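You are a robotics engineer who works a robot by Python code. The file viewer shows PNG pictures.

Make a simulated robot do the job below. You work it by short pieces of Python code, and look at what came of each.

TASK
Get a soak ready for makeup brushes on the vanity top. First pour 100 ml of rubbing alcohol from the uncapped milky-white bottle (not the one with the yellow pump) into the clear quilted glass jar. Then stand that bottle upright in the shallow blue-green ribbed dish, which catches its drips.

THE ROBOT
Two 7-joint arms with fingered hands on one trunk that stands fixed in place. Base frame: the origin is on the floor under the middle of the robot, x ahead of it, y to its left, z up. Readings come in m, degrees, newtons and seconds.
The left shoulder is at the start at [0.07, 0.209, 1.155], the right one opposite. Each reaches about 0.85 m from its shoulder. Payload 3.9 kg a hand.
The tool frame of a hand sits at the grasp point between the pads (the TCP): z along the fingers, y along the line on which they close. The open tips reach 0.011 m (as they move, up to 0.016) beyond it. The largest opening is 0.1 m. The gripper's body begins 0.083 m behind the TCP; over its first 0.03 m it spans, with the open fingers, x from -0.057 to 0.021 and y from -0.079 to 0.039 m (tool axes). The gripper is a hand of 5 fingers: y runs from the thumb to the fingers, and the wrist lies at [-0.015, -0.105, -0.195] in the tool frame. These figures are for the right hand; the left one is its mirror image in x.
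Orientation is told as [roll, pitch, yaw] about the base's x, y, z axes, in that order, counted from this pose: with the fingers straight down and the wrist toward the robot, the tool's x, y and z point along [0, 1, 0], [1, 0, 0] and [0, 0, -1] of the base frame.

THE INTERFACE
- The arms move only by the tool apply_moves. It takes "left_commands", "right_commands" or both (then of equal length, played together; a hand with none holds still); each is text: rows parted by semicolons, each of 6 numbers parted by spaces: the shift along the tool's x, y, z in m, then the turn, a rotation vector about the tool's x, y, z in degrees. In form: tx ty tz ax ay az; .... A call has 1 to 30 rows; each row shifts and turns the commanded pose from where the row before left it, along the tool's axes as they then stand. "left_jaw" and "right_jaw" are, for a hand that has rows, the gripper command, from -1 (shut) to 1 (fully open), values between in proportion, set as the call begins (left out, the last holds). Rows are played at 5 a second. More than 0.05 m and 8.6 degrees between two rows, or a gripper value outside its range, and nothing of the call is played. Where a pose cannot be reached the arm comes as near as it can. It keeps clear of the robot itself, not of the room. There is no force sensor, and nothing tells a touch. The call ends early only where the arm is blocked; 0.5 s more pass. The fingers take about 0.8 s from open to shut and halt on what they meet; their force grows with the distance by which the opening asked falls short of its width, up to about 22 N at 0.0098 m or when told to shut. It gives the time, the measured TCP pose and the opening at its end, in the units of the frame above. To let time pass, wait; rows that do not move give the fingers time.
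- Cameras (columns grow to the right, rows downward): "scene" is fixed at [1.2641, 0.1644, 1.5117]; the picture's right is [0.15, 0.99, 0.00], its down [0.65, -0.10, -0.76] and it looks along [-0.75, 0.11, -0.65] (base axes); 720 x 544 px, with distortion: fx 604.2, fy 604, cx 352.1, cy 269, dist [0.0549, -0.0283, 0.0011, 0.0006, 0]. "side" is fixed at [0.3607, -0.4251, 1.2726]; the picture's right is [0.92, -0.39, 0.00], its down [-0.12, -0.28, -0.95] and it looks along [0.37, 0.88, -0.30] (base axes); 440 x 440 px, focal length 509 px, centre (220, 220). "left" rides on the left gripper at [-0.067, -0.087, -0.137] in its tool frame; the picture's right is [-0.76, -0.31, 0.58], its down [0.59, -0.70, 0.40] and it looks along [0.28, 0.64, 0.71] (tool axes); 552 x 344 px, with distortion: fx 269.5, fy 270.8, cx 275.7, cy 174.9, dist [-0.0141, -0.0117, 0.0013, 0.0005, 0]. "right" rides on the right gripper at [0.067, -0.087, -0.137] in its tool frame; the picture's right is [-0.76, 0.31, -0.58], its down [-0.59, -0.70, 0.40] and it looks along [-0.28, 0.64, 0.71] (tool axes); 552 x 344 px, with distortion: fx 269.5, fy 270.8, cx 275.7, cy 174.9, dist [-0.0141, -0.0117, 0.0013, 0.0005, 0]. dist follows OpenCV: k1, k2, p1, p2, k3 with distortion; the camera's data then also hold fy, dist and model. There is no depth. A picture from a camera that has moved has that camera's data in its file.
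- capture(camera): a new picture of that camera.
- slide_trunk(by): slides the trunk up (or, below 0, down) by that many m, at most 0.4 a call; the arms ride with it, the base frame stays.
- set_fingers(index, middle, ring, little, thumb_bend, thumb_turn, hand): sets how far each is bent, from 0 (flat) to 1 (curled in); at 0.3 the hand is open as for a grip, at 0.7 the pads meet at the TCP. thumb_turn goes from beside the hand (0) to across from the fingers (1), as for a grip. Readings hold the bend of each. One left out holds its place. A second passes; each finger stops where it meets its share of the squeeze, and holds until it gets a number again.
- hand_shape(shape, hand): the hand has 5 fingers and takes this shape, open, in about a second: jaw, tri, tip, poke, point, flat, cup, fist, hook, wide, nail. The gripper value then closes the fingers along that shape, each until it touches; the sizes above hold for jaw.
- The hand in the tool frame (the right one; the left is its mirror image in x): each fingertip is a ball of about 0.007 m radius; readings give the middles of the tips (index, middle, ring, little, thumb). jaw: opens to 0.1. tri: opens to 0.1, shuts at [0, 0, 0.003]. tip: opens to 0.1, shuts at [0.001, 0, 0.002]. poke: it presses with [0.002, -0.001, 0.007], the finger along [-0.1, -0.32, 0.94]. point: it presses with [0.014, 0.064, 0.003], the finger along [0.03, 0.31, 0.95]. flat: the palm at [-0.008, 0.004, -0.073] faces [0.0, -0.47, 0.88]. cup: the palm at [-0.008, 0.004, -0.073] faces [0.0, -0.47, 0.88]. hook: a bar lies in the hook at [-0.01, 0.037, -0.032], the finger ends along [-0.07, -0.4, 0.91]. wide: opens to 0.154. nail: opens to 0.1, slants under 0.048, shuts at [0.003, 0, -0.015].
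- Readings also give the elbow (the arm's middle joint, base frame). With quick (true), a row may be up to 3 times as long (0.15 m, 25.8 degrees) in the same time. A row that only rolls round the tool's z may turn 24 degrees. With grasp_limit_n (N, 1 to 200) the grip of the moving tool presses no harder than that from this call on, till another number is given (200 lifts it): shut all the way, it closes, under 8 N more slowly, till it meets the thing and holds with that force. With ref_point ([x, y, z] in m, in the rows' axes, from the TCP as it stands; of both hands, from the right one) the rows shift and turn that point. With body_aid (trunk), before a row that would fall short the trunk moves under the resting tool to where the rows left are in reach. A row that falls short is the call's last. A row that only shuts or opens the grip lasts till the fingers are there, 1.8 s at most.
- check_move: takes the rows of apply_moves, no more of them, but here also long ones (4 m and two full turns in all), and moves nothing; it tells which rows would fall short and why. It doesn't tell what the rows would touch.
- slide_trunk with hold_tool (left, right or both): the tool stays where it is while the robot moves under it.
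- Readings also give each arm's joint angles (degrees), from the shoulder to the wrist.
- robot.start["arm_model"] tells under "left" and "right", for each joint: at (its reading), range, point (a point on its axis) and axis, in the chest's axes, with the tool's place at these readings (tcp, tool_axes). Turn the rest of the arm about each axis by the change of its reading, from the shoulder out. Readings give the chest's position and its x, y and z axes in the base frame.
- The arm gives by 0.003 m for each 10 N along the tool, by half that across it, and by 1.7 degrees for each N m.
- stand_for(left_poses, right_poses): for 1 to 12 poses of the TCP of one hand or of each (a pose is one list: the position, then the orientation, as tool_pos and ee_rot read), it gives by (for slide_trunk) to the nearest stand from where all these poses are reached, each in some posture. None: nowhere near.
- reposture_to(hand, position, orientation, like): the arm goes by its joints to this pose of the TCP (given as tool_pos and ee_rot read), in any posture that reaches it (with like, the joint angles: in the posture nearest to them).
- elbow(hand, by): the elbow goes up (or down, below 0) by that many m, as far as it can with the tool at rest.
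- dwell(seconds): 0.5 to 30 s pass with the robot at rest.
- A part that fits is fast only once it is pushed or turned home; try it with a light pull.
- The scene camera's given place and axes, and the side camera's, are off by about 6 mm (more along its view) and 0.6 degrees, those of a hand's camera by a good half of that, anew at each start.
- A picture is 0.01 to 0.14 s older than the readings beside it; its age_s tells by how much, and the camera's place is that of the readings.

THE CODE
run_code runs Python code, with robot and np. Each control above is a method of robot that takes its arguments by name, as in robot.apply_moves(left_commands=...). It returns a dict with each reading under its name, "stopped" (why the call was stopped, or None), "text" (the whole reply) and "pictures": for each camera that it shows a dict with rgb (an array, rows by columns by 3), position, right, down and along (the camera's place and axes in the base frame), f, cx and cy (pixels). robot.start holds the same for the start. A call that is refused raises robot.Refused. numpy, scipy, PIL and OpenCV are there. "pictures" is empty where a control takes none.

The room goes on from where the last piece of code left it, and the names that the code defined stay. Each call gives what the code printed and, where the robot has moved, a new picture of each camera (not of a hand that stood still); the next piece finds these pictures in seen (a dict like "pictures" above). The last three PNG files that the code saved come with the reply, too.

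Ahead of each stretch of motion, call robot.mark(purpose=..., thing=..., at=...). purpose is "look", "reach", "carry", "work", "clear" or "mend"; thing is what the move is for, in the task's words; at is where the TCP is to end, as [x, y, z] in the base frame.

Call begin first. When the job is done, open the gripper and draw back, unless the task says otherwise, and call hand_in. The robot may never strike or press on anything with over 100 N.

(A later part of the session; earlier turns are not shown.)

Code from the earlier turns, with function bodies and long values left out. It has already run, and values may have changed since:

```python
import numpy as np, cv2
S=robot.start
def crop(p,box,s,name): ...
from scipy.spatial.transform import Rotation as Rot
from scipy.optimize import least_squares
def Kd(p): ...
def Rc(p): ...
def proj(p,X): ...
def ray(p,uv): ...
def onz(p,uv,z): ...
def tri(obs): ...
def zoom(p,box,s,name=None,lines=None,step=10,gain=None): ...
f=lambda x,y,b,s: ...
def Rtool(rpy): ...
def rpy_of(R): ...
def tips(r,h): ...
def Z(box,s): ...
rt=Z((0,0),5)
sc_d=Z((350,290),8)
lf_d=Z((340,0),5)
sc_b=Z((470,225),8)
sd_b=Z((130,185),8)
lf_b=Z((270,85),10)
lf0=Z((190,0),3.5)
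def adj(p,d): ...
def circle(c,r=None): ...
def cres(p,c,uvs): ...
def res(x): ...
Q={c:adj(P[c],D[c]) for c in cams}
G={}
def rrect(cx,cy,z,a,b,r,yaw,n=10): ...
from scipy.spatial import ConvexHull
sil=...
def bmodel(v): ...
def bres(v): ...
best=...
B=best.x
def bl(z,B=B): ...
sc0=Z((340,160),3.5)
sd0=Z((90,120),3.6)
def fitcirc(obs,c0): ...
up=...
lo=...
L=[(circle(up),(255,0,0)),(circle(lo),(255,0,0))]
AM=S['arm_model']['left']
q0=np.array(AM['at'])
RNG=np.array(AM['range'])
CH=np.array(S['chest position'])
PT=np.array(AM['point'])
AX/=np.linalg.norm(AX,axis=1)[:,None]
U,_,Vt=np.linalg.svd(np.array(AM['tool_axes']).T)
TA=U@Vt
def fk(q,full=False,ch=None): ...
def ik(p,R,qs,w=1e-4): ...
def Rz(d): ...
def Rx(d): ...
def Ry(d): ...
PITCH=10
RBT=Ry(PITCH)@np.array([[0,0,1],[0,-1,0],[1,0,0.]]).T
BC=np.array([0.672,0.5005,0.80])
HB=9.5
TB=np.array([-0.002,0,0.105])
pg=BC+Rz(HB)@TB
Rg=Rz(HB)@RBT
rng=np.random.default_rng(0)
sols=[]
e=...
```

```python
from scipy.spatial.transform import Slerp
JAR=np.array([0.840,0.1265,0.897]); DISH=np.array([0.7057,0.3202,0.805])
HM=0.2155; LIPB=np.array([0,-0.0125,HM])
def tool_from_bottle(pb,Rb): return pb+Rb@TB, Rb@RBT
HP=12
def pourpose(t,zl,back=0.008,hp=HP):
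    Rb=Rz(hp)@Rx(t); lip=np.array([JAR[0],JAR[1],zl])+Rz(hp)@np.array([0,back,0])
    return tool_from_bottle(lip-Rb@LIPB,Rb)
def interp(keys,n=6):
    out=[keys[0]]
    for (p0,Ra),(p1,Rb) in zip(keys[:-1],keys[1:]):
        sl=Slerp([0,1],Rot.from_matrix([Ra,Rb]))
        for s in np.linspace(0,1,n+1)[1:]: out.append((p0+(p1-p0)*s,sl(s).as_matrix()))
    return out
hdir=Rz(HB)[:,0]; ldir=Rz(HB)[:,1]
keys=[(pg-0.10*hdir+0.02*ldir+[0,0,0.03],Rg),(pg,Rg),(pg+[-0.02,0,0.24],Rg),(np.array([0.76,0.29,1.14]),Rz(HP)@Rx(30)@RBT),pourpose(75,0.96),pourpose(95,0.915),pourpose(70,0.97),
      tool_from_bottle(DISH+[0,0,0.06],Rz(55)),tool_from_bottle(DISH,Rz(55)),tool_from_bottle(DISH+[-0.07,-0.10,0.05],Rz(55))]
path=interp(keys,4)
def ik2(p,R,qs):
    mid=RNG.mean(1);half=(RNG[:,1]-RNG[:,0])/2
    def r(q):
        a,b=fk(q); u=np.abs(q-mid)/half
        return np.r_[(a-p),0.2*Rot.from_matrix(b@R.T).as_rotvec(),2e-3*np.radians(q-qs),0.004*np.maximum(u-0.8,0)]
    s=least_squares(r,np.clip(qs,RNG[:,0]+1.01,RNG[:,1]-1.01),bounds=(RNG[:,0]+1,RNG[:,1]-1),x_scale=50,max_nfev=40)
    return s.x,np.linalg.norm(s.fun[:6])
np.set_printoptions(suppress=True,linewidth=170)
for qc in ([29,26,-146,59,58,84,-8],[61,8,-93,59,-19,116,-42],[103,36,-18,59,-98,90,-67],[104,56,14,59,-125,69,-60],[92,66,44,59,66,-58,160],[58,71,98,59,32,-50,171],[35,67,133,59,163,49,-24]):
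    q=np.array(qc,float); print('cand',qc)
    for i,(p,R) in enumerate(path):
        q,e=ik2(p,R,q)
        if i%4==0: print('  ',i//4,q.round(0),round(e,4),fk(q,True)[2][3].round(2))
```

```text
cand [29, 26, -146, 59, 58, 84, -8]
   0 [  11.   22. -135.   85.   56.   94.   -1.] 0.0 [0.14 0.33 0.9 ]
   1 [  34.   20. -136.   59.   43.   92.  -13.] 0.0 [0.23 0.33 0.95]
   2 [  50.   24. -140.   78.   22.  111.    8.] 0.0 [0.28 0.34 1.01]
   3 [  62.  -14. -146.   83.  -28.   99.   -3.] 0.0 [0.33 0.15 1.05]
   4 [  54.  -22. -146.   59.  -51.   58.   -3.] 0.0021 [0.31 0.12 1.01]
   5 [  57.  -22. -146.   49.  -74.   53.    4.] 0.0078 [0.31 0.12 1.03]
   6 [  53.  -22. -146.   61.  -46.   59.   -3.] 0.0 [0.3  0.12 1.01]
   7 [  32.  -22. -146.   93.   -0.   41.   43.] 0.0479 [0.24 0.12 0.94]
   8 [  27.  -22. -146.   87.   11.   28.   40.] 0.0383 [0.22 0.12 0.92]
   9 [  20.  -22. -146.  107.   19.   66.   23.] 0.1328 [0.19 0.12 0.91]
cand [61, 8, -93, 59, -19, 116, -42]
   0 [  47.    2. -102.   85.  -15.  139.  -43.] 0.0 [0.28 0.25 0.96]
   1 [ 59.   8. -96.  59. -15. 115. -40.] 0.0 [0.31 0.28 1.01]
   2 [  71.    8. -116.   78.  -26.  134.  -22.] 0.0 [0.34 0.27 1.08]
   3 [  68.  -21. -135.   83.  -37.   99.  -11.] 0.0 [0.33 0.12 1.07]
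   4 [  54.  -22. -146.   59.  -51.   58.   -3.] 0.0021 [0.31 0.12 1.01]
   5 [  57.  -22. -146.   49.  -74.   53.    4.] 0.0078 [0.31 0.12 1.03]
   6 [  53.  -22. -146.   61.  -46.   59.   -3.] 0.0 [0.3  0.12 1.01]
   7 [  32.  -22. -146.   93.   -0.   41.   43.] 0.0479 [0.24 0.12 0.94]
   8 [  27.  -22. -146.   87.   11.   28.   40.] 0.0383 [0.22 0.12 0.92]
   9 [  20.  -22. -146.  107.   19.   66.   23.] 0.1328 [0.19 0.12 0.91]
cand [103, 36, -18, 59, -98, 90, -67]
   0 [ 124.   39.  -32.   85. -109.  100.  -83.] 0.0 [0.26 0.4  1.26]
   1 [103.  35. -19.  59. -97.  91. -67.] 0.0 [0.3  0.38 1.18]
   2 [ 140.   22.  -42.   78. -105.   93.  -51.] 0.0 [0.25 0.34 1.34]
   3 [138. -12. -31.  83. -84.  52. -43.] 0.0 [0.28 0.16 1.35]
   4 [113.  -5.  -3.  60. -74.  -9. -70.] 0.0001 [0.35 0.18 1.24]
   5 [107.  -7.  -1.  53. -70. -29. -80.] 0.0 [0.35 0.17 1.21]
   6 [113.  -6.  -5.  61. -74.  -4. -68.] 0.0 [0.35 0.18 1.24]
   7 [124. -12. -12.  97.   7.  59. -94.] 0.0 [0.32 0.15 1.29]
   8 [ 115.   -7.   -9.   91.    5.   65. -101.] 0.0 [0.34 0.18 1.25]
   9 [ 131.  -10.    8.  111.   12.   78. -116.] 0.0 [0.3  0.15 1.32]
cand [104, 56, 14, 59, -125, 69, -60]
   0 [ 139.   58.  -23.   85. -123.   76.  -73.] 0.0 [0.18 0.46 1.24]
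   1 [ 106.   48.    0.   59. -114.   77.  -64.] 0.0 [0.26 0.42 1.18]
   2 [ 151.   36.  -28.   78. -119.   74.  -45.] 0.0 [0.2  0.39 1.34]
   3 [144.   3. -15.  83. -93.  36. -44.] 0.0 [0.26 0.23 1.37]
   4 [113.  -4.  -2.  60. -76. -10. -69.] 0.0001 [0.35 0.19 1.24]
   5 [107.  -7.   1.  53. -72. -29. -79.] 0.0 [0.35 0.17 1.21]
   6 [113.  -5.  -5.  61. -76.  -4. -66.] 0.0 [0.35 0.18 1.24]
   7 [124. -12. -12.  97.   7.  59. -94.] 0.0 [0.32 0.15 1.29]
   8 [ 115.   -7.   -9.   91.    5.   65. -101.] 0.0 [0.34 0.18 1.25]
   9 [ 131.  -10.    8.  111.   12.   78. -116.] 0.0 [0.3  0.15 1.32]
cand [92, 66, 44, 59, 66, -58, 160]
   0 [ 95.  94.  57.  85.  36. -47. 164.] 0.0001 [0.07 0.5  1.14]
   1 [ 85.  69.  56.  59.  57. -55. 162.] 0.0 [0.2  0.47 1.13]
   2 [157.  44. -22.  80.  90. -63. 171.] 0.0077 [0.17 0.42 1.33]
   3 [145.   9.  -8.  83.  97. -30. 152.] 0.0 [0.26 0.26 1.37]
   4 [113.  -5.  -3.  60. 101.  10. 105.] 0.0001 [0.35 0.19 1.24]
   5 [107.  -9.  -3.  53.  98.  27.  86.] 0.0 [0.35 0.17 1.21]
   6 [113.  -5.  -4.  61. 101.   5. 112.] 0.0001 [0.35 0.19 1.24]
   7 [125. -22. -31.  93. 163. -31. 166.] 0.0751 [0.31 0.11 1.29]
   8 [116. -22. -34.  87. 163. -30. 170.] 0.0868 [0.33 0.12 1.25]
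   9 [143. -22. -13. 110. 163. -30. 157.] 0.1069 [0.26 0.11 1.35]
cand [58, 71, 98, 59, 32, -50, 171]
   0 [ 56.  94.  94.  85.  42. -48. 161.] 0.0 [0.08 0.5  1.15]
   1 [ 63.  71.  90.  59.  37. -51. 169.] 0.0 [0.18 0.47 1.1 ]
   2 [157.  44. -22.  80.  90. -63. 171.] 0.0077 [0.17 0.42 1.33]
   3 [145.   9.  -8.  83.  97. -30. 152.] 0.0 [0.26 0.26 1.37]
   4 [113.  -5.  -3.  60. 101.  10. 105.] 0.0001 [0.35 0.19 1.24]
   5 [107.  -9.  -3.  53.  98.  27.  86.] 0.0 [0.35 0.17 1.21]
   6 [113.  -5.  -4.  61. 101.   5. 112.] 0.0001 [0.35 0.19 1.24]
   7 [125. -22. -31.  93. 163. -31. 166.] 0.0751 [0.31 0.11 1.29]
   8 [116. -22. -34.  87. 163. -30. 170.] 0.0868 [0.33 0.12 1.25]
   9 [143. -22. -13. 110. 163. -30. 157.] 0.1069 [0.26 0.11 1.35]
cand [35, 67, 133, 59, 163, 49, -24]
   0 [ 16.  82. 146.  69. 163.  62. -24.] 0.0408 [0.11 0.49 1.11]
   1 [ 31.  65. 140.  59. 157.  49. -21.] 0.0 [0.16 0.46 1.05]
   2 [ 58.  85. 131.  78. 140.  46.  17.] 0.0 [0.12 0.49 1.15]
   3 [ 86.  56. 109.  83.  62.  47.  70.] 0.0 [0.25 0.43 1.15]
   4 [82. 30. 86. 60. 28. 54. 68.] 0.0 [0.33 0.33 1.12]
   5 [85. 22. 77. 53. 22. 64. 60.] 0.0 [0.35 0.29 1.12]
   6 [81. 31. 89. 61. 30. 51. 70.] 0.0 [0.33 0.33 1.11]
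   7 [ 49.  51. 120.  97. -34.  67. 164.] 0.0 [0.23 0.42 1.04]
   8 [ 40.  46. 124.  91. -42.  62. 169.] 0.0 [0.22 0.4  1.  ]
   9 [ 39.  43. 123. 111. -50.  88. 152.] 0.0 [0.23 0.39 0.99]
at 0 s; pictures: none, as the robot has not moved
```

```python
def rows_between(poses,p,R):
    out=[]
    for p1,R1 in poses:
        out.append(np.r_[R.T@(p1-p),np.degrees(Rot.from_matrix(R.T@R1).as_rotvec())]); p,R=p1,R1
    return out
def txt(rows): return '; '.join(' '.join('%.5f'%v for v in r) for r in rows)
ps=np.array(S['left_tool_pos']); Rs=Rtool(S['left_ee_rot'])
r=robot.check_move(left_commands=txt(rows_between(keys,ps,Rs)))
print(r['text']); print(r.keys())
print(robot.stand_for(left_poses=[list(map(float,np.r_[p,rpy_of(R)])) for p,R in keys])['text'])
```

```text
left hand would fall short: row 2, 3 (row 2: joint 1, 7 at its end (1 is at the shoulder); short by 0.074 m and 0.0 degrees; another posture of the arm reaches the last pose; with body_aid the robot looks for a place from which the rows are in reach)
left fingertips at the last pose, as now bent (base frame): [[0.679, 0.187, 0.952], [0.684, 0.192, 0.968], [0.685, 0.19, 0.986], [0.671, 0.178, 1.004], [0.589, 0.255, 0.958]]
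dict_keys(['stopped', 'text', 'left hand would fall short', 'left fingertips at the last pose, as now bent (base frame)', 'pictures'])
by: 0.0
at 0 s; pictures: scene, side
```

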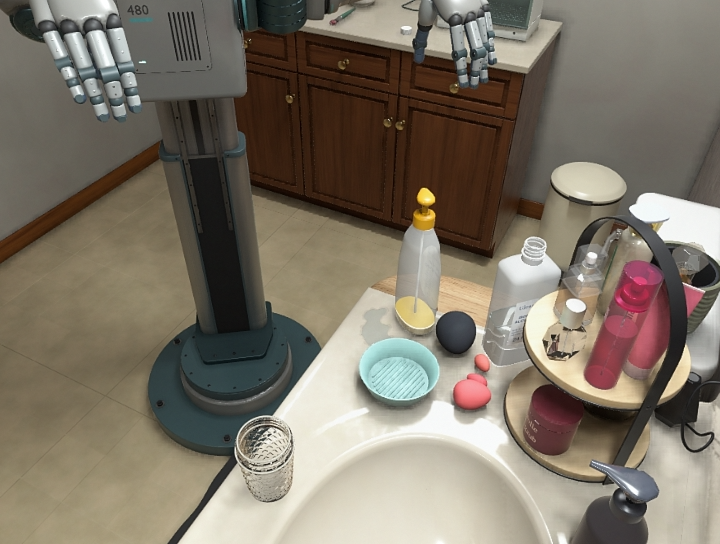

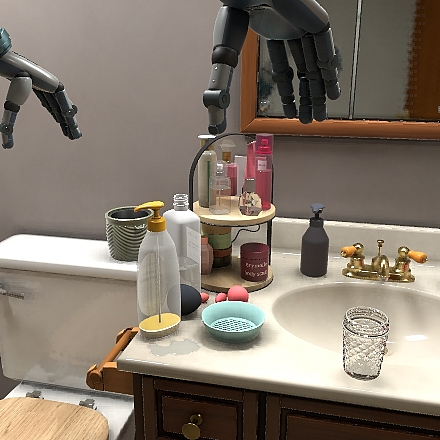

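```python
# hand/arm as spheres (tool frame, left hand)
def seg(a,b,r,n=4): return [np.r_[np.array(a)+(np.array(b)-np.array(a))*s,r] for s in np.linspace(0,1,n)]
def handsph(w=0.1):
    yt=w/2+0.007; H=[]
    for x,z in ((-0.006,0),(0.011,0.004),(0.027,0),(0.044,-0.02)):
        H+=seg((x,yt,z),(x*1.05,0.025,-0.078),0.011,6)
    H+=seg((0,-yt,0.003),(0,-yt-0.003,-0.03),0.011,3)+seg((0,-yt-0.003,-0.03),(0,-0.055,-0.09),0.017,4)
    for x in (-0.002,0.036): H+=seg((x,0.015,-0.088),(x,-0.045,-0.118),0.023,4)
    H+=seg((0.015,-0.055,-0.128),(0.015,-0.105,-0.195),0.045,4)
    H+=[np.array([-0.067,-0.087,-0.137,0.028])]
    return np.array(H)
def clear(p,R,J=None,w=0.1,bottle=False):
    H=handsph(w); X=p+H[:,:3]@R.T; r=H[:,3]
    if J is not None:
        W=p+R@np.array([0.015,-0.105,-0.195]); E=np.array(seg(J[3],W,0.055,8)); X=np.r_[X,E[:,:3]]; r=np.r_[r,E[:,3]]
    def cyl(c,rad,z0,z1):
        dr=np.hypot(X[:,0]-c[0],X[:,1]-c[1])-rad; dz=np.maximum(X[:,2]-z1,z0-X[:,2])
        return np.min(np.where((dr>0)&(dz>0),np.hypot(dr,dz),np.maximum(dr,dz))-r)
    o=dict(pump=min(cyl((0.584,0.372),0.038,0.8,0.97),cyl((0.584,0.372),0.025,0.97,1.0),cyl((0.574,0.373),0.027,1.0,1.048)),
       caddy=cyl((0.806,0.544),0.097,0.8,1.135),pot=cyl((0.628,0.767),0.06,0.78,0.915),black=cyl((0.648,0.421),0.033,0.8,0.862),
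       jar=cyl(JAR,0.035,0.8,0.898),dish=cyl(DISH,0.059,0.8,0.833),top=np.min(X[:,2]-r)-0.80,
       wall=np.min(((np.array([0.81,0.745])-X[:,:2])@np.array([0.594,0.804]))-r),
       right=cyl((0.59,0.0),0.085,1.205,1.6))
    if bottle: o['bottle']=cyl(BC,0.044,0.8,1.016)
    return o
def fmt(o): return ' '.join('%s %.0f'%(k,v*1000) for k,v in o.items())
ppre=keys[0][0]
cands=[]
for k in range(60):
    qs=rng.uniform(RNG[:,0],RNG[:,1]); q,e=ik(ppre,Rg,qs)
    if e<1e-3: cands.append(q)
for q in sorted(cands,key=lambda q:(np.sign(q[5]),q[2])):
    m={};dev=0;zmin=9;rot=0;Rp=Rs
    for s in np.linspace(0,1,31):
        p,R,J=fk(q0+(q-q0)*s,True); o=clear(p,R,J,bottle=True)
        for k in o: m[k]=min(m.get(k,9),o[k])
        u=(ppre-ps)/np.linalg.norm(ppre-ps); t=np.clip((p-ps)@u,0,np.linalg.norm(ppre-ps)); dev=max(dev,np.linalg.norm(p-ps-t*u)); zmin=min(zmin,p[2])
        rot+=np.degrees(Rot.from_matrix(Rp.T@R).magnitude()); Rp=R
    print(q.round(0),'el',J[3].round(2),'dev %.2f zmin %.2f rot %.0f'%(dev,zmin,rot),fmt({k:m[k] for k in('pump','caddy','bottle','wall')}))
```

```text
[ -58.   83. -146.   85.   28.  -46.  169.] el [0.07 0.5  1.12] dev 0.94 zmin 0.65 rot 405 pump 26 caddy 90 bottle 36 wall 249
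[  20.   14. -126.   85.  -74. -107. -121.] el [0.18 0.3  0.91] dev 0.85 zmin 0.54 rot 403 pump 26 caddy 134 bottle 48 wall 234
[  56.    1.  -93.   85.  -94. -148. -116.] el [0.31 0.24 1.  ] dev 0.74 zmin 0.56 rot 433 pump -45 caddy 121 bottle 37 wall 256
[  58.    1.  -92.   85.  -95. -149. -116.] el [0.31 0.24 1.  ] dev 0.74 zmin 0.56 rot 434 pump -45 caddy 118 bottle 36 wall 257
[  59.    1.  -91.   85.  -96. -151. -117.] el [0.32 0.24 1.01] dev 0.73 zmin 0.56 rot 436 pump -43 caddy 116 bottle 34 wall 258
[  63.    1.  -87.   85.  -99. -154. -118.] el [0.33 0.24 1.02] dev 0.71 zmin 0.57 rot 440 pump -37 caddy 111 bottle 30 wall 259
[  67.    1.  -84.   85. -103. -156. -119.] el [0.33 0.24 1.04] dev 0.70 zmin 0.57 rot 444 pump -39 caddy 107 bottle 26 wall 260
[ 114.   27.  -40.   85.  156. -116.  171.] el [0.3  0.36 1.24] dev 0.31 zmin 0.76 rot 256 pump -39 caddy 134 bottle 48 wall 285
[162.  78. -23.  85.  65. -56. 153.] el [0.11 0.49 1.19] dev 0.14 zmin 0.93 rot 262 pump -6 caddy 51 bottle -20 wall 278
[150.  70. -20.  85.  80. -63. 150.] el [0.14 0.48 1.22] dev 0.15 zmin 0.94 rot 257 pump -36 caddy 77 bottle -10 wall 284
[ 165.  128.   25.   85.  -34.  -56. -149.] el [0.05 0.44 0.99] dev 0.30 zmin 0.93 rot 155 pump 26 caddy 117 bottle 33 wall 195
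[ 169.  133.   28.   85.  -42.  -61. -143.] el [0.06 0.43 0.97] dev 0.32 zmin 0.94 rot 160 pump 26 caddy 123 bottle 38 wall 202
[ 169.  133.   28.   85.  -42.  -61. -143.] el [0.06 0.43 0.97] dev 0.32 zmin 0.94 rot 161 pump 26 caddy 123 bottle 38 wall 202
[ 71.  94.  80.  85.  40. -48. 162.] el [0.08 0.5  1.15] dev 0.17 zmin 0.93 rot 276 pump 26 caddy 50 bottle -18 wall 232
[ 69.  94.  81.  85.  41. -48. 162.] el [0.08 0.5  1.15] dev 0.17 zmin 0.93 rot 276 pump 26 caddy 50 bottle -18 wall 232
[ 64.  94.  86.  85.  41. -48. 162.] el [0.08 0.5  1.15] dev 0.17 zmin 0.94 rot 275 pump 26 caddy 49 bottle -18 wall 233
[ 62.  94.  88.  85.  41. -48. 162.] el [0.08 0.5  1.15] dev 0.17 zmin 0.93 rot 275 pump 26 caddy 49 bottle -18 wall 233
[ 60.  94.  90.  85.  42. -48. 161.] el [0.08 0.5  1.15] dev 0.17 zmin 0.93 rot 275 pump 26 caddy 49 bottle -18 wall 234
[ 40.  94. 108.  85.  44. -49. 160.] el [0.08 0.5  1.15] dev 0.17 zmin 0.94 rot 274 pump 26 caddy 46 bottle -20 wall 237
[ 40.  94. 109.  85.  45. -49. 160.] el [0.08 0.5  1.15] dev 0.17 zmin 0.93 rot 274 pump 26 caddy 46 bottle -20 wall 237
[ 34.  94. 114.  85.  45. -49. 160.] el [0.08 0.5  1.16] dev 0.17 zmin 0.93 rot 274 pump 26 caddy 46 bottle -21 wall 238
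[ 21.  95. 126.  85.  48. -50. 159.] el [0.09 0.5  1.16] dev 0.17 zmin 0.93 rot 273 pump 26 caddy 45 bottle -23 wall 242
[ 14.  95. 132.  85.  49. -50. 158.] el [0.09 0.5  1.16] dev 0.16 zmin 0.93 rot 272 pump 26 caddy 45 bottle -23 wall 243
[ -3.  97. 146.  85.  54. -52. 156.] el [0.1  0.5  1.17] dev 0.16 zmin 0.93 rot 271 pump 26 caddy 45 bottle -27 wall 248
[ -3.  97. 146.  85.  54. -52. 156.] el [0.1  0.5  1.17] dev 0.16 zmin 0.94 rot 271 pump 26 caddy 45 bottle -27 wall 248
[  -2.   36. -146.   85.   85.   73.    5.] el [0.09 0.39 0.93] dev 0.80 zmin 0.71 rot 403 pump 26 caddy 130 bottle 48 wall 232
[   4.   29. -141.   85.   71.   83.    3.] el [0.11 0.36 0.91] dev 0.78 zmin 0.70 rot 384 pump 26 caddy 134 bottle 48 wall 232
[  32.    7. -116.   85.   15.  122.  -22.] el [0.23 0.27 0.92] dev 0.69 zmin 0.69 rot 314 pump 26 caddy 134 bottle 48 wall 250
[  36.    6. -112.   85.    8.  126.  -27.] el [0.25 0.26 0.93] dev 0.68 zmin 0.69 rot 306 pump 26 caddy 134 bottle 48 wall 253
[  37.    5. -111.   85.    5.  128.  -28.] el [0.25 0.26 0.93] dev 0.67 zmin 0.69 rot 304 pump 26 caddy 134 bottle 48 wall 254
[  45.    2. -104.   85.  -11.  137.  -40.] el [0.28 0.25 0.96] dev 0.63 zmin 0.68 rot 286 pump 26 caddy 134 bottle 48 wall 262
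[ 112.   25.  -42.   85. -101.  119.  -87.] el [0.31 0.35 1.23] dev 0.12 zmin 0.83 rot 182 pump 15 caddy 106 bottle 18 wall 285
[ 122.   36.  -34.   85. -107.  104.  -84.] el [0.27 0.39 1.25] dev 0.04 zmin 0.90 rot 177 pump -7 caddy 70 bottle -18 wall 279
[ 126.   41.  -31.   85. -110.   98.  -82.] el [0.25 0.41 1.26] dev 0.05 zmin 0.93 rot 176 pump -10 caddy 57 bottle -30 wall 264
[ 130.   46.  -28.   85. -114.   90.  -80.] el [0.23 0.43 1.26] dev 0.07 zmin 0.94 rot 176 pump -21 caddy 47 bottle -19 wall 249
[ 169.   81.  -28.   85. -150.   54.  -54.] el [0.1  0.5  1.18] dev 0.22 zmin 0.93 rot 196 pump 17 caddy 77 bottle 26 wall 201
[ 138.   56.  -23.   85. -122.   78.  -74.] el [0.19 0.46 1.25] dev 0.11 zmin 0.93 rot 179 pump -16 caddy 38 bottle 10 wall 226
[ 140.   60.  -22.   85. -124.   74.  -72.] el [0.18 0.46 1.24] dev 0.13 zmin 0.94 rot 180 pump -8 caddy 38 bottle 9 wall 220
[ 151.   71.  -20.   85. -136.   62.  -64.] el [0.14 0.48 1.22] dev 0.18 zmin 0.93 rot 187 pump 16 caddy 51 bottle 15 wall 205
[145. 106.  21.  85. 163.  45. -21.] el [0.05 0.49 1.08] dev 0.06 zmin 0.94 rot 242 pump 3 caddy 133 bottle 48 wall 285
[145. 106.  21.  85. 163.  45. -21.] el [0.05 0.49 1.08] dev 0.06 zmin 0.94 rot 242 pump 3 caddy 133 bottle 48 wall 285
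[155. 115.  21.  85. 142.  47.  -9.] el [0.05 0.47 1.04] dev 0.03 zmin 0.94 rot 244 pump 26 caddy 134 bottle 48 wall 285
[166. 129.  26.  85. 113.  57.   2.] el [0.05 0.44 0.98] dev 0.10 zmin 0.94 rot 249 pump 26 caddy 134 bottle 48 wall 278
[166. 130.  26.  85. 112.  58.   3.] el [0.06 0.44 0.98] dev 0.10 zmin 0.93 rot 249 pump 26 caddy 134 bottle 48 wall 277
[  57.   94.   92.   85. -163.   48.  -44.] el [0.08 0.5  1.15] dev 0.28 zmin 0.93 rot 205 pump 24 caddy 100 bottle 33 wall 211
[  56.   94.   93.   85. -163.   48.  -44.] el [0.08 0.5  1.15] dev 0.28 zmin 0.93 rot 205 pump 24 caddy 100 bottle 33 wall 211
[  52.   94.   97.   85. -163.   48.  -44.] el [0.08 0.5  1.15] dev 0.28 zmin 0.93 rot 204 pump 24 caddy 100 bottle 33 wall 211
at 0 s; pictures: none, as the robot has not moved
```

```python
def simjoint(q,pe):
    m={};dev=0;zmin=9;rot=0;Rp=Rs;tr=[]
    for s in np.linspace(0,1,31):
        p,R,J=fk(q0+(q-q0)*s,True); o=clear(p,R,J,bottle=True); tr.append(p)
        for k in o: m[k]=min(m.get(k,9),o[k])
        u=(pe-ps)/np.linalg.norm(pe-ps); t=np.clip((p-ps)@u,0,np.linalg.norm(pe-ps)); dev=max(dev,np.linalg.norm(p-ps-t*u)); zmin=min(zmin,p[2])
        rot+=np.degrees(Rot.from_matrix(Rp.T@R).magnitude()); Rp=R
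    print(pe.round(3),q.round(0),'el',J[3].round(2),'dev %.2f zmin %.2f rot %.0f'%(dev,zmin,rot),fmt({k:m[k] for k in('pump','caddy','bottle','wall')}))
    return np.array(tr)
for pe in ([0.52,0.55,1.0],[0.50,0.55,0.98],[0.52,0.58,1.0],[0.50,0.55,1.05],[0.48,0.53,0.98]):
    pe=np.array(pe)
    for qs in ([125,36,-34,95,-107,104,-84],[140,50,-30,95,-120,85,-75],[155,65,-25,95,-136,62,-64]):
        q,e=ik(pe,Rg,np.array(qs,float)); simjoint(q,pe)
def pourpose(t,zl,back=0.008,hp=HP,phi=25):
    Rw=Rz(hp)@Rx(t); Rb=Rw@Rz(phi); lip=np.array([JAR[0],JAR[1],zl])+Rz(hp)@np.array([0,back,0])
    return tool_from_bottle(lip-Rw@LIPB,Rb)
for phi in (15,25,35):
  for hp in (0,12,24):
    p,R=pourpose(93,0.916,hp=hp,phi=phi); print(phi,hp,p.round(3),fmt(clear(p,R,w=0.073)))
    for qs in ([113,-20,-30,60,-60,30,-70],[113,-5,-3,60,-74,30,-70],[105,15,30,60,-100,30,-70]):
        q,e=ik(p,R,np.array(qs,float)); print('    ',q.round(0),round(e,4),fk(q,True)[2][3].round(2))
```

```text
[0.52 0.55 1.  ] [ 134.   37.  -47.   88. -118.  112.  -82.] el [0.24 0.4  1.29] dev 0.09 zmin 0.92 rot 185 pump -1 caddy 77 bottle -9 wall 275
[0.52 0.55 1.  ] [ 149.   48.  -43.   88. -125.   93.  -74.] el [0.18 0.44 1.3 ] dev 0.12 zmin 1.00 rot 184 pump -23 caddy 53 bottle 29 wall 245
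[0.52 0.55 1.  ] [ 166.   59.  -44.   88. -136.   77.  -64.] el [0.12 0.47 1.28] dev 0.16 zmin 1.00 rot 190 pump -14 caddy 60 bottle 45 wall 225
[0.5  0.55 0.98] [ 134.   40.  -47.   89. -120.  113.  -86.] el [0.23 0.41 1.28] dev 0.09 zmin 0.92 rot 184 pump 4 caddy 86 bottle 1 wall 275
[0.5  0.55 0.98] [ 149.   50.  -45.   89. -127.   95.  -78.] el [0.18 0.44 1.29] dev 0.12 zmin 0.98 rot 184 pump -15 caddy 62 bottle 25 wall 246
[0.5  0.55 0.98] [ 166.   60.  -47.   89. -136.   80.  -68.] el [0.12 0.47 1.27] dev 0.16 zmin 0.98 rot 188 pump -8 caddy 59 bottle 45 wall 228
[0.52 0.58 1.  ] [ 131.   41.  -47.   80. -119.  114.  -79.] el [0.24 0.41 1.27] dev 0.08 zmin 0.92 rot 194 pump -2 caddy 83 bottle 6 wall 249
[0.52 0.58 1.  ] [ 146.   51.  -42.   80. -128.   96.  -71.] el [0.18 0.45 1.28] dev 0.11 zmin 1.00 rot 194 pump -2 caddy 59 bottle 24 wall 222
[0.52 0.58 1.  ] [ 163.   62.  -42.   80. -140.   81.  -61.] el [0.13 0.47 1.26] dev 0.15 zmin 1.00 rot 199 pump 23 caddy 66 bottle 45 wall 205
[0.5  0.55 1.05] [ 142.   32.  -55.   93. -122.  115.  -81.] el [0.23 0.38 1.33] dev 0.13 zmin 0.94 rot 183 pump -2 caddy 80 bottle -8 wall 288
[0.5  0.55 1.05] [ 157.   41.  -51.   93. -127.   97.  -72.] el [0.17 0.42 1.33] dev 0.15 zmin 1.01 rot 183 pump -23 caddy 56 bottle 14 wall 267
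[0.5  0.55 1.05] [ 169.   48.  -51.   93. -134.   85.  -65.] el [0.12 0.44 1.32] dev 0.17 zmin 1.05 rot 187 pump -36 caddy 52 bottle 37 wall 252
[0.48 0.53 0.98] [ 138.   38.  -50.   96. -122.  113.  -90.] el [0.23 0.4  1.3 ] dev 0.11 zmin 0.93 rot 178 pump -1 caddy 93 bottle 5 wall 296
[0.48 0.53 0.98] [ 152.   48.  -49.   96. -127.   96.  -82.] el [0.17 0.44 1.3 ] dev 0.14 zmin 0.98 rot 178 pump -7 caddy 68 bottle 18 wall 268
[0.48 0.53 0.98] [ 169.   56.  -52.   96. -134.   82.  -73.] el [0.12 0.46 1.29] dev 0.16 zmin 0.98 rot 181 pump -19 caddy 60 bottle 35 wall 250
15 0 [0.838 0.244 0.934] pump 61 caddy 167 pot 402 black 132 jar 26 dish 53 top 73 wall 362 right 203
     [  94.  -22.  -41.   54.   11.   17. -150.] 0.0001 [0.35 0.12 1.15]
     [ 102.    5.   11.   54. -145.  -29.  -27.] 0.0 [0.36 0.23 1.18]
     [  98.   14.   29.   54. -147.  -33.  -43.] 0.0 [0.35 0.26 1.17]
15 12 [0.814 0.241 0.934] pump 75 caddy 185 pot 438 black 158 jar 26 dish 59 top 73 wall 379 right 186
     [ 100.  -22.  -27.   57. -102.  -22.  -21.] 0.0 [0.34 0.11 1.18]
     [ 102.  -18.  -20.   57. -105.  -26.  -23.] 0.0 [0.35 0.13 1.18]
     [ 103.   -0.   11.   57. -119.  -42.  -35.] 0.0 [0.36 0.2  1.19]
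15 24 [0.79  0.233 0.934] pump 108 caddy 191 pot 478 black 187 jar 26 dish 68 top 73 wall 399 right 177
     [100. -22. -19.  54. -73. -38. -41.] 0.0 [0.34 0.11 1.18]
     [100. -22. -19.  54. -73. -38. -41.] 0.0 [0.34 0.11 1.18]
     [102.  -9.   5.  54. -93. -51. -39.] 0.0 [0.35 0.16 1.19]
25 0 [0.838 0.244 0.933] pump 55 caddy 168 pot 397 black 110 jar 25 dish 45 top 59 wall 358 right 237
     [  88.  -22.  -46.   51.   25.   29. -163.] 0.0001 [0.34 0.12 1.12]
     [  89.  -21.  -43.   51.   24.   29. -166.] 0.0001 [0.35 0.12 1.13]
     [  93.   13.   30.   51. -163.  -42.  -24.] 0.0 [0.35 0.26 1.14]
25 12 [0.814 0.241 0.933] pump 71 caddy 184 pot 434 black 140 jar 25 dish 49 top 59 wall 373 right 222
     [  94.  -22.  -30.   54. -110.  -35.   -4.] 0.0 [0.34 0.11 1.15]
     [  96.  -18.  -21.   54. -114.  -38.   -7.] 0.0 [0.35 0.13 1.16]
     [  97.    1.   15.   54. -132.  -53.  -22.] 0.0 [0.36 0.21 1.16]
25 24 [0.79  0.233 0.933] pump 107 caddy 188 pot 477 black 181 jar 25 dish 62 top 59 wall 393 right 215
     [ 94. -22. -21.  50. -84. -47. -24.] 0.0 [0.34 0.11 1.15]
     [ 94. -22. -21.  50. -84. -47. -24.] 0.0 [0.34 0.11 1.15]
     [  96.  -10.    5.   50. -103.  -59.  -25.] 0.0 [0.36 0.16 1.16]
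35 0 [0.838 0.244 0.933] pump 54 caddy 166 pot 394 black 91 jar 23 dish 41 top 47 wall 354 right 273
     [  78.  -20.  -56.   42.   38.   38. -171.] 0.0001 [0.34 0.13 1.08]
     [  78.  -20.  -56.   42.   38.   38. -171.] 0.0001 [0.34 0.13 1.08]
     [  87.    5.   16.   42. -163.  -50.   -2.] 0.0 [0.36 0.23 1.11]
35 12 [0.814 0.241 0.933] pump 70 caddy 184 pot 431 black 125 jar 23 dish 43 top 47 wall 368 right 259
     [  85.  -22.  -39.   46. -104.  -44.    3.] 0.0 [0.34 0.12 1.11]
     [  87.  -19.  -29.   46. -110.  -48.    2.] 0.0 [0.35 0.13 1.11]
     [  90.   -0.   13.   46. -138.  -61.  -11.] 0.0 [0.36 0.2  1.12]
35 24 [0.791 0.233 0.933] pump 106 caddy 186 pot 476 black 168 jar 23 dish 53 top 47 wall 387 right 253
     [ 85. -22. -29.  41. -84. -55. -15.] 0.0 [0.34 0.11 1.11]
     [ 85. -22. -29.  41. -84. -55. -15.] 0.0 [0.34 0.11 1.11]
     [  88.   -8.    6.   41. -112.  -68.  -17.] 0.0 [0.35 0.16 1.12]
at 0 s; pictures: none, as the robot has not moved
```

```python
def pourL(t,zl,back=0.008,hp=-45,phi=37):
    Rw=Rz(hp)@Rx(-t); Rb=Rw@Rz(phi); lip=np.array([JAR[0],JAR[1],zl])+Rz(hp)@np.array([0,-back,0])
    return tool_from_bottle(lip-Rw@np.array([0,0.0125,HM]),Rb)
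def track(keys,qc,n=6,show=True):
    q=np.array(qc,float); T=0; mm=1e9; j6=1e9; em=0; out=[]
    for i,(p,R) in enumerate(interp(keys,n)):
        q1,e=ik2(p,R,q)
        if i: T+=np.abs(q1-q).max()
        q=q1; mm=min(mm,np.min(np.minimum(q-RNG[:,0],RNG[:,1]-q))); j6=min(j6,abs(q[5])); em=max(em,e)
        if i%n==0 and show: print('  ',i//n,q.round(0),round(e,4),fk(q,True)[2][3].round(2),fmt({k:v for k,v in clear(p,R,fk(q,True)[2],w=0.073).items() if v<0.06}))
    print('travel %.0f margin %.0f min|j6| %.0f err %.4f'%(T,mm,j6,em))
for hp,phi in ((-30,37),(-25,25)):
    kL=[(pg,Rg),(pg+[-0.02,0,0.24],Rg),(np.array([0.76,0.25,1.14]),Rz(15)@RBT),pourL(45,1.08,hp=hp,phi=phi),pourL(78,0.96,hp=hp,phi=phi),pourL(95,0.915,hp=hp,phi=phi),pourL(60,1.04,hp=hp,phi=phi),
      tool_from_bottle(DISH+[0.02,-0.03,0.12],Rz(45)),tool_from_bottle(DISH,Rz(55)),tool_from_bottle(DISH+[-0.07,-0.10,0.05],Rz(55))]
    for qc in ([106,48,0,59,-114,77,-64],[29,26,-146,59,58,84,-8],[35,67,133,59,163,49,-24]):
        print(hp,phi,qc); track(kL,qc)
```

```text
-30 37 [106, 48, 0, 59, -114, 77, -64]
   0 [ 106.   48.    0.   59. -114.   77.  -64.] 0.0 [0.26 0.42 1.18] pump 38 caddy 32 black 28 top 35
   1 [ 151.   36.  -28.   78. -119.   74.  -45.] 0.0 [0.2  0.39 1.34] caddy 53
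   2 [143.  10.  -6.  89. -69.  45. -57.] 0.0 [0.26 0.26 1.36] pump 45
   3 [117.   5.  14.  69. -66.  45. -24.] 0.0 [0.34 0.22 1.26] 
   4 [104.   7.  19.  61. -71.  52.   2.] 0.0 [0.36 0.23 1.2 ] 
   5 [ 98.   8.  21.  55. -75.  55.  19.] 0.0 [0.36 0.24 1.17] 
   6 [114.   6.  16.  67. -67.  48. -12.] 0.0 [0.35 0.23 1.24] 
   7 [132. -14. -13.  99.  -7.  53. -83.] 0.0 [0.3  0.15 1.32] 
   8 [ 115.   -7.   -8.   91.    4.   66. -101.] 0.0 [0.34 0.18 1.25] pump 28 black 55 top 40
   9 [ 130.   -9.    9.  111.   11.   78. -117.] 0.0 [0.31 0.16 1.32] 
travel 316 margin 9 min|j6| 45 err 0.0000
-30 37 [29, 26, -146, 59, 58, 84, -8]
   0 [  30.   24. -143.   59.   53.   86.  -10.] 0.0 [0.22 0.34 0.95] pump 38 caddy 32 black 28 top 35
   1 [  50.   24. -141.   78.   24.  110.    9.] 0.0 [0.28 0.34 1.01] caddy 53
   2 [  56.  -19. -145.   89.   -7.   86.   20.] 0.0 [0.31 0.13 1.02] pump 45
   3 [  55.  -22. -146.   60.   17.   68.   51.] 0.0222 [0.31 0.12 1.02] 
   4 [  48.  -22. -146.   57.   31.   62.   73.] 0.0081 [0.29 0.12 0.99] 
   5 [  47.  -22. -143.   55.   35.   60.   84.] 0.0 [0.29 0.12 0.99] 
   6 [  53.  -22. -146.   59.   22.   67.   62.] 0.0202 [0.3  0.12 1.01] 
   7 [  39.  -22. -146.   95.   -3.   58.   35.] 0.0442 [0.26 0.12 0.96] 
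   8 [  27.  -22. -146.   87.   11.   28.   40.] 0.0383 [0.22 0.12 0.92] pump 28 black 55 top 40
   9 [  20.  -22. -146.  107.   19.   66.   23.] 0.1328 [0.19 0.12 0.91] top 51
travel 279 margin 1 min|j6| 28 err 0.1328
-30 37 [35, 67, 133, 59, 163, 49, -24]
   0 [ 35.  67. 134.  59. 162.  49. -23.] 0.0 [0.16 0.47 1.06] pump 38 caddy 32 black 28 top 35
   1 [ 61.  85. 128.  78. 141.  46.  17.] 0.0 [0.12 0.49 1.15] caddy 53
   2 [ 78.  58. 111.  89.  58.  23. 110.] 0.0001 [0.25 0.44 1.13] pump 45
   3 [ 64.  29. 118.  69.  77.  12. 123.] 0.0001 [0.31 0.33 1.05] 
   4 [ 51.  20. 134.  61. 115.  16.  96.] 0.0 [0.3  0.29 1.  ] 
   5 [ 50.  19. 135.  55. 137.  19.  88.] 0.0 [0.3  0.28 0.99] 
   6 [ 69.  31. 106.  67. 131.   3.  95.] 0.0 [0.32 0.33 1.07] 
   7 [132. -22. -28.  95. 163. -38. 163.] 0.0515 [0.29 0.11 1.32] 
   8 [116. -22. -34.  87. 163. -30. 170.] 0.0868 [0.33 0.12 1.25] pump 28 black 55 top 40
   9 [143. -22. -13. 110. 163. -30. 157.] 0.1069 [0.26 0.11 1.35] 
travel 452 margin 1 min|j6| 3 err 0.1069
-25 25 [106, 48, 0, 59, -114, 77, -64]
   0 [ 106.   48.    0.   59. -114.   77.  -64.] 0.0 [0.26 0.42 1.18] pump 38 caddy 32 black 28 top 35
   1 [ 151.   36.  -28.   78. -119.   74.  -45.] 0.0 [0.2  0.39 1.34] caddy 53
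   2 [143.  10.  -6.  89. -69.  45. -57.] 0.0 [0.26 0.26 1.36] pump 45
   3 [111.   5.  14.  63. -71.  57. -29.] 0.0 [0.35 0.23 1.23] 
   4 [ 96.   5.  21.  54. -68.  66. -10.] 0.0 [0.36 0.23 1.16] 
   5 [ 90.   6.  24.  48. -67.  67.   3.] 0.0 [0.36 0.22 1.13] 
   6 [107.   6.  17.  61. -69.  61. -21.] 0.0 [0.35 0.23 1.21] 
   7 [133. -11. -12.  99.  -7.  53. -86.] 0.0 [0.3  0.16 1.33] 
   8 [ 115.   -7.   -8.   91.    4.   66. -101.] 0.0 [0.34 0.18 1.25] pump 28 black 55 top 40
   9 [ 130.   -9.    9.  111.   11.   78. -118.] 0.0 [0.31 0.16 1.32] 
travel 293 margin 12 min|j6| 45 err 0.0000
-25 25 [29, 26, -146, 59, 58, 84, -8]
   0 [  30.   24. -143.   59.   53.   86.  -10.] 0.0 [0.22 0.34 0.95] pump 38 caddy 32 black 28 top 35
   1 [  50.   24. -141.   78.   24.  110.    9.] 0.0 [0.28 0.34 1.01] caddy 53
   2 [  56.  -19. -145.   89.   -7.   86.   20.] 0.0 [0.31 0.13 1.02] pump 45
   3 [  52.  -22. -146.   59.   31.   65.   40.] 0.009 [0.3  0.12 1.01] 
   4 [  46.  -22. -146.   52.   53.   56.   54.] 0.0023 [0.28 0.12 0.98] 
   5 [  46.  -22. -143.   48.   61.   54.   62.] 0.0 [0.28 0.12 0.98] 
   6 [  50.  -22. -146.   56.   39.   62.   49.] 0.0106 [0.3  0.12 1.  ] 
   7 [  39.  -22. -146.   95.   -3.   58.   35.] 0.0442 [0.26 0.12 0.96] 
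   8 [  27.  -22. -146.   87.   11.   28.   40.] 0.0383 [0.22 0.12 0.92] pump 28 black 55 top 40
   9 [  20.  -22. -146.  107.   19.   66.   23.] 0.1328 [0.19 0.12 0.91] top 51
travel 283 margin 1 min|j6| 28 err 0.1328
-25 25 [35, 67, 133, 59, 163, 49, -24]
   0 [ 35.  67. 134.  59. 162.  49. -23.] 0.0 [0.16 0.47 1.06] pump 38 caddy 32 black 28 top 35
   1 [ 61.  85. 128.  78. 141.  46.  17.] 0.0 [0.12 0.49 1.15] caddy 53
   2 [ 78.  58. 111.  89.  58.  23. 110.] 0.0001 [0.25 0.44 1.13] pump 45
   3 [ 53.  20. 138.  63. 111.  19.  65.] 0.0001 [0.31 0.29 1.01] 
   4 [ 45.  12. 146.  54. 148.  23.  46.] 0.0 [0.29 0.25 0.97] 
   5 [ 45.  10. 146.  48. 163.  26.  44.] 0.0004 [0.29 0.24 0.97] 
   6 [ 52.  20. 134.  61. 142.  15.  52.] 0.0 [0.3  0.29 1.  ] 
   7 [ 33.  38. 146.  96. 163. -48.   1.] 0.0387 [0.22 0.37 0.97] 
   8 [ 27.  35. 146.  91. 163. -55.   6.] 0.0015 [0.2  0.36 0.95] pump 28 black 55 top 40
   9 [ 20.  26. 146. 110. 163. -75.   2.] 0.0066 [0.18 0.32 0.91] top 59
travel 558 margin 1 min|j6| 2 err 0.0387
at 0 s; pictures: none, as the robot has not moved
```

```python
def simq(q,n=21):
    pe=fk(q)[0]; m=9;dev=0;zmin=9;L=0;pp=ps
    for s in np.linspace(0,1,n):
        p,R,J=fk(q0+(q-q0)*s,True); o=clear(p,R,J,bottle=True)
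        m=min(m,o['pump'],o['bottle'],o['caddy'],o['pot'])
        u=(pe-ps)/np.linalg.norm(pe-ps); t=np.clip((p-ps)@u,0,np.linalg.norm(pe-ps)); dev=max(dev,np.linalg.norm(p-ps-t*u)); zmin=min(zmin,p[2]); L+=np.linalg.norm(p-pp); pp=p
    return m,dev,zmin-min(pe[2],ps[2]),L+np.linalg.norm(pe-pg)
out=[]
import time; t0=time.time()
for k in range(220):
    pe=np.array([rng.uniform(0.42,0.56),rng.uniform(0.52,0.66),rng.uniform(0.95,1.12)])
    Re=Rz(rng.uniform(-5,30))@Rg
    Re=Re@Ry(rng.uniform(-0,0))
    a=rng.uniform(0,1); qs=np.array([125,36,-34,95,-107,104,-84])*(1-a)+a*np.array([155,70,-20,90,-140,60,-60])
    q,e=ik(pe,Re,qs)
    if e<1e-3 and q[0]<163: out.append((simq(q),pe,rpy_of(Re),q))
    if time.time()-t0>45: break
out=[o for o in out if o[0][1]<0.18 and o[0][2]>-0.04]
out.sort(key=lambda o:-o[0][0])
for o in out[:15]: print(np.round(o[0],3),o[1].round(3),o[2].round(0),o[3].round(0))
```

```text
[0.102 0.148 0.    0.896] [0.455 0.659 0.956] [ 80.   0. -81.] [ 145.   72.  -38.   57. -149.  103.  -66.]
[0.076 0.126 0.    0.879] [0.462 0.657 1.012] [ 80.  -0. -83.] [ 153.   65.  -47.   61. -148.  106.  -64.]
[0.076 0.125 0.    0.868] [0.542 0.642 1.031] [ 80.   0. -84.] [ 136.   65.  -22.   50. -148.   98.  -52.]
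[0.075 0.129 0.    0.842] [0.516 0.659 0.966] [ 80.   0. -80.] [ 126.   68.  -20.   51. -140.   98.  -60.]
[0.075 0.108 0.    0.832] [0.528 0.644 1.001] [ 80.   0. -84.] [ 130.   63.  -26.   51. -141.  103.  -59.]
[0.073 0.133 0.    0.882] [0.424 0.653 0.986] [ 80.   0. -83.] [ 154.   65.  -54.   65. -148.  111.  -73.]
[0.059 0.101 0.    0.802] [0.465 0.648 0.976] [ 80.   0. -79.] [ 142.   62.  -45.   66. -137.  106.  -71.]
[0.059 0.15  0.    0.817] [0.499 0.61  0.984] [ 80.  -0. -84.] [ 153.   66.  -38.   68. -148.   94.  -62.]
[ 0.055  0.098 -0.023  0.75 ] [0.552 0.632 0.971] [ 80.   0. -81.] [ 117.   55.  -28.   53. -124.  105.  -65.]
[0.047 0.133 0.    0.769] [0.482 0.612 0.952] [ 80.   0. -80.] [ 149.   65.  -42.   73. -139.   94.  -70.]
[0.042 0.142 0.    0.775] [0.51  0.625 0.959] [ 80.   0. -76.] [ 153.   69.  -36.   70. -139.   83.  -62.]
[ 0.041  0.05  -0.017  0.704] [0.536 0.64  0.968] [ 80.   0. -75.] [ 126.   55.  -34.   63. -120.   99.  -67.]
[ 0.039  0.118 -0.026  0.815] [0.469 0.637 1.03 ] [ 80.   0. -82.] [ 152.   56.  -51.   70. -140.  107.  -68.]
[ 0.038  0.078 -0.038  0.751] [0.516 0.628 1.018] [ 80.   0. -81.] [ 138.   54.  -42.   65. -131.  105.  -66.]
[0.033 0.141 0.    0.813] [0.437 0.639 0.994] [ 80.   0. -77.] [ 161.   59.  -58.   77. -139.  100.  -71.]
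at 0 s; pictures: none, as the robot has not moved
```

```python
def bez(P_,s):
    P_=[np.array(p,float) for p in P_]
    while len(P_)>1: P_=[a+(b-a)*s for a,b in zip(P_[:-1],P_[1:])]
    return P_[0]
ppre=pg-0.075*hdir+0.012*ldir+[0,0,0.01]
hp,phi=-27,28
rest=[(pg,Rg),(pg+[-0.02,0,0.24],Rg),(np.array([0.76,0.25,1.14]),Rz(15)@RBT),pourL(45,1.08,hp=hp,phi=phi),pourL(78,0.96,hp=hp,phi=phi),pourL(95,0.915,hp=hp,phi=phi),pourL(60,1.04,hp=hp,phi=phi),
      tool_from_bottle(DISH+[0.02,-0.03,0.12],Rz(45)),tool_from_bottle(DISH,Rz(55)),tool_from_bottle(DISH+[-0.07,-0.10,0.05],Rz(55))]
def chk(poses,p=None,R=None):
    r=robot.check_move(left_commands=txt(rows_between(poses,ps if p is None else p,Rs if R is None else R)))
    return r['text'].split('\n')[0]
tests={}
for nm,qs in dict(a=[122,36,-34,85,-107,104,-84],b=[138,56,-23,85,-122,78,-74],c=[151,71,-20,85,-136,62,-64]).items():
    qp,e=ik(ppre,Rg,np.array(qs,float))
    W=[(bez([ps,[0.56,0.52,1.14],[0.52,0.56,0.97],ppre],s),fk(q0+(qp-q0)*s)[1]) for s in np.linspace(0,1,11)[1:]]
    tests[nm]=W
sl=Slerp([0,1],Rot.from_matrix([Rs,Rg]))
tests['slerp']=[(bez([ps,[0.56,0.52,1.14],[0.52,0.56,0.97],ppre],s),sl(s).as_matrix()) for s in np.linspace(0,1,11)[1:]]
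for nm,W in tests.items():
    print(nm,chk(W+rest))
    q=q0.copy(); o=[]
    for p,R in interp([(ps,Rs)]+W,2):
        q,e=ik2(p,R,q); o.append(min(v for k,v in clear(p,R,bottle=True).items() if k in('pump','bottle')))
    print('   mine',q.round(0),round(e,4),round(min(o),3))
```

```text
a left hand would fall short: row 1, 2, 3 (row 1: joint 3, 7 at its end (1 is at the shoulder); short by 0.022 m and 6.0 degrees; another posture of the arm reaches the last pose; with body_aid the robot looks for a place from which the rows are in reach)
   mine [ 130.   77.    5.   79. -142.   57.  -59.] 0.0 0.016
b every row is in reach
   mine [  58.   87.   91.   79. -163.   48.  -45.] 0.0 0.021
c every row is in reach
   mine [  56.   87.   93.   79. -163.   48.  -45.] 0.0 0.021
slerp left hand would fall short: row 1, 2, 11, 12 (row 1: joint 3, 7 at its end (1 is at the shoulder); short by 0.012 m and 3.0 degrees; another posture of the arm reaches the last pose; with body_aid the robot looks for a place from which the rows are in reach)
   mine [ 168.  113.    5.   79.   -7.  -46. -171.] 0.0 0.021
at 0 s; pictures: scene, side
```

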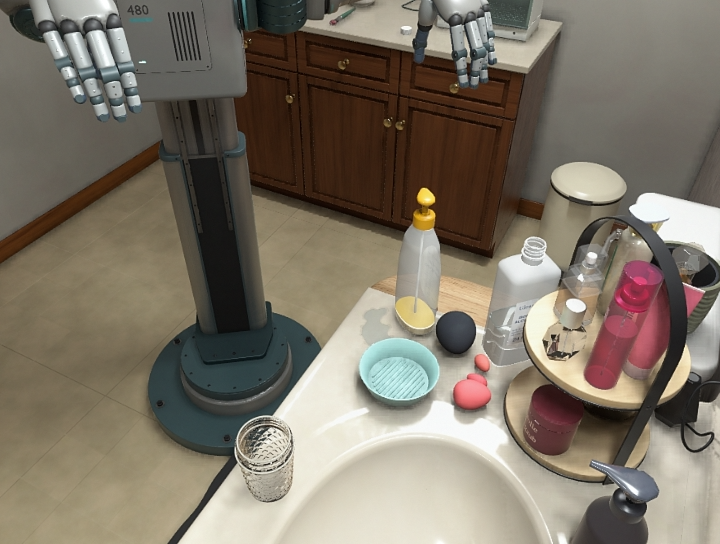

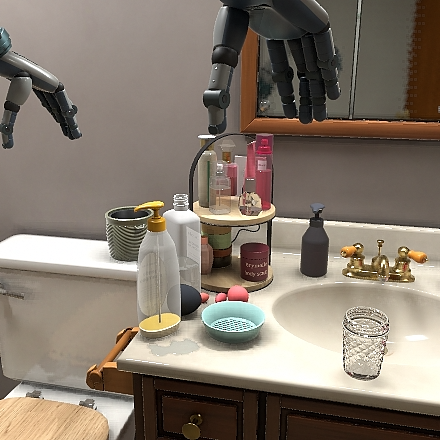

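```python
def resample(fun,dp=0.04,da=8.0,N=400,ease=True,nmin=1):
    ss=np.linspace(0,1,N+1); PP=[fun(s) for s in ss]
    d=np.array([max(np.linalg.norm(b[0]-a[0])/dp,np.degrees(Rot.from_matrix(a[1].T@b[1]).magnitude())/da) for a,b in zip(PP[:-1],PP[1:])])
    c=np.r_[0,np.cumsum(d)]; T=c[-1]
    n=max(nmin,int(np.ceil(T+(1.0 if ease else 0))))
    w=np.ones(n)
    if ease and n>2: w[0]=w[-1]=0.5
    return [fun(float(np.interp(t,c,ss))) for t in np.cumsum(w)/w.sum()*T]
ppre=pg-0.075*hdir+0.015*ldir+[0,0,0.012]
qp,e=ik(ppre,Rg,np.array([138,56,-23,85,-122,78,-74.]))
fA=lambda s:(bez([ps,[0.55,0.53,1.14],[0.52,0.58,0.97],ppre],s),fk(q0+(qp-q0)*s)[1] if s<1 else Rg)
WA=resample(fA); print(len(WA))
for p,R in WA: print(p.round(3),rpy_of(R).round(0),fmt({k:v for k,v in clear(p,R,bottle=True).items() if v<0.09}))
print(chk(WA+[(pg,Rg)]))
print(chk(WA[1::2]+[WA[-1]]+rest))
```

```text
24
[0.432 0.433 1.152] [ 1. -1. 27.] 
[0.451 0.45  1.147] [ 3. -3. 34.] 
[0.468 0.467 1.139] [ 5. -7. 40.] 
[0.483 0.482 1.128] [  9. -12.  45.] 
[0.495 0.496 1.115] [ 13. -18.  47.] 
[0.505 0.507 1.101] [ 16. -25.  47.] 
[0.513 0.516 1.086] [ 21. -32.  45.] pump 68
[0.52  0.524 1.072] [ 26. -39.  40.] pump 38
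[0.525 0.529 1.058] [ 32. -44.  34.] pump 23
[0.53  0.534 1.045] [ 40. -49.  24.] pump 27 bottle 87
[0.534 0.537 1.032] [ 49. -52.  13.] pump 35 bottle 75
[0.538 0.539 1.02 ] [ 59. -54.   0.] pump 42 bottle 64
[0.542 0.54  1.008] [ 69. -53. -13.] pump 53 bottle 52
[0.546 0.54  0.996] [ 78. -51. -25.] pump 63 top 77 bottle 42
[0.549 0.54  0.986] [ 85. -48. -36.] pump 67 top 57 bottle 35
[0.553 0.538 0.975] [ 89. -43. -45.] pump 68 top 40 bottle 32
[0.558 0.536 0.965] [ 92. -38. -52.] pump 68 top 28 bottle 30
[0.562 0.533 0.956] [ 93. -33. -58.] pump 64 top 19 bottle 29
[0.567 0.529 0.948] [ 93. -27. -64.] pump 58 top 15 bottle 27
[0.572 0.524 0.94 ] [ 91. -21. -68.] pump 52 top 15 bottle 26
[0.577 0.519 0.932] [ 89. -15. -72.] pump 45 black 76 top 20 bottle 25
[0.583 0.513 0.926] [ 86.  -9. -76.] pump 38 black 62 top 28 bottle 25
[0.59  0.506 0.92 ] [ 82.  -3. -79.] pump 29 black 48 top 40 bottle 27
[0.594 0.503 0.917] [ 80.   0. -80.] pump 24 black 42 top 47 bottle 28
every row is in reach
every row is in reach
at 0 s; pictures: scene, side
```

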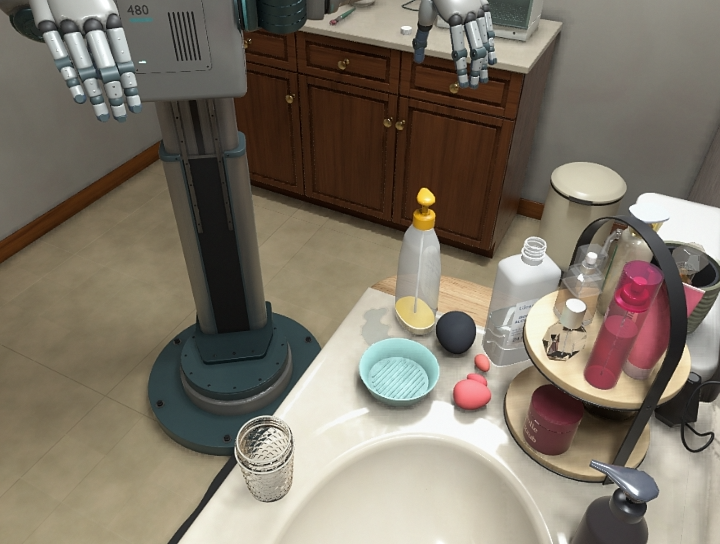

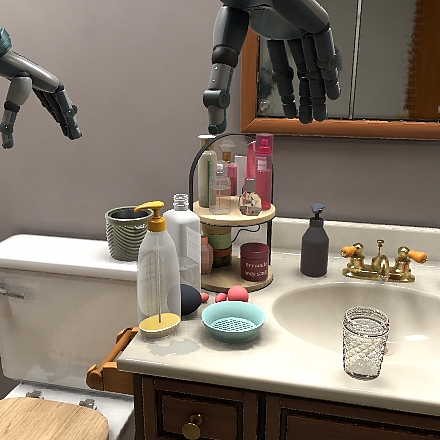

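```python
ppre=pg-0.085*hdir+0.022*ldir+[0,0,0.018]
qp,e=ik(ppre,Rg,np.array([138,56,-23,85,-122,78,-74.]))
fA=lambda s:(bez([ps,[0.53,0.55,1.17],[0.52,0.59,1.02],ppre],s),fk(q0+(qp-q0)*s)[1] if s<1 else Rg)
WA=resample(fA); print(len(WA))
for p,R in WA: print(p.round(3),rpy_of(R).round(0),fmt({k:v for k,v in clear(p,R,bottle=True).items() if v<0.09}))
print(chk(WA+[(pg,Rg)]))
print(chk(WA[1::2]+[WA[-1]]+rest))
rr=np.array(rows_between(WA,ps,Rs)); print(np.linalg.norm(rr[:,:3],axis=1).max(),np.linalg.norm(rr[:,3:],axis=1).max())
```

```text
24
[0.43  0.435 1.155] [ 1. -1. 27.] 
[0.447 0.455 1.155] [ 3. -4. 34.] 
[0.462 0.474 1.151] [ 6. -7. 40.] 
[0.475 0.491 1.145] [  9. -12.  44.] 
[0.486 0.506 1.136] [ 12. -19.  47.] 
[0.496 0.518 1.125] [ 16. -26.  47.] 
[0.504 0.528 1.114] [ 21. -32.  45.] 
[0.51  0.535 1.102] [ 26. -39.  40.] pump 64
[0.516 0.541 1.089] [ 32. -45.  33.] pump 41
[0.521 0.545 1.077] [ 40. -50.  24.] pump 36
[0.525 0.548 1.064] [ 49. -53.  13.] pump 43
[0.53  0.55  1.052] [ 60. -54.  -0.] pump 54
[0.534 0.551 1.04 ] [ 70. -54. -14.] pump 64 bottle 82
[0.538 0.551 1.028] [ 79. -52. -26.] pump 77 bottle 69
[0.542 0.549 1.016] [ 86. -48. -37.] pump 80 top 85 bottle 56
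[0.546 0.547 1.004] [ 90. -44. -46.] pump 83 top 67 bottle 46
[0.55  0.545 0.992] [ 93. -38. -53.] pump 85 top 53 bottle 39
[0.554 0.541 0.981] [ 94. -33. -59.] pump 78 top 42 bottle 36
[0.559 0.537 0.97 ] [ 93. -27. -64.] pump 69 top 36 bottle 35
[0.563 0.532 0.959] [ 92. -21. -69.] pump 59 top 33 bottle 33
[0.568 0.526 0.948] [ 89. -15. -72.] pump 51 top 35 bottle 32
[0.574 0.519 0.938] [ 86.  -9. -76.] pump 43 black 78 top 40 bottle 32
[0.58  0.512 0.928] [ 82.  -3. -79.] pump 35 black 61 top 48 bottle 33
[0.583 0.508 0.923] [ 80.   0. -80.] pump 29 black 53 top 53 bottle 33
every row is in reach
every row is in reach
0.025712957347231606 7.9056212579019425
at 0 s; pictures: scene, side
```

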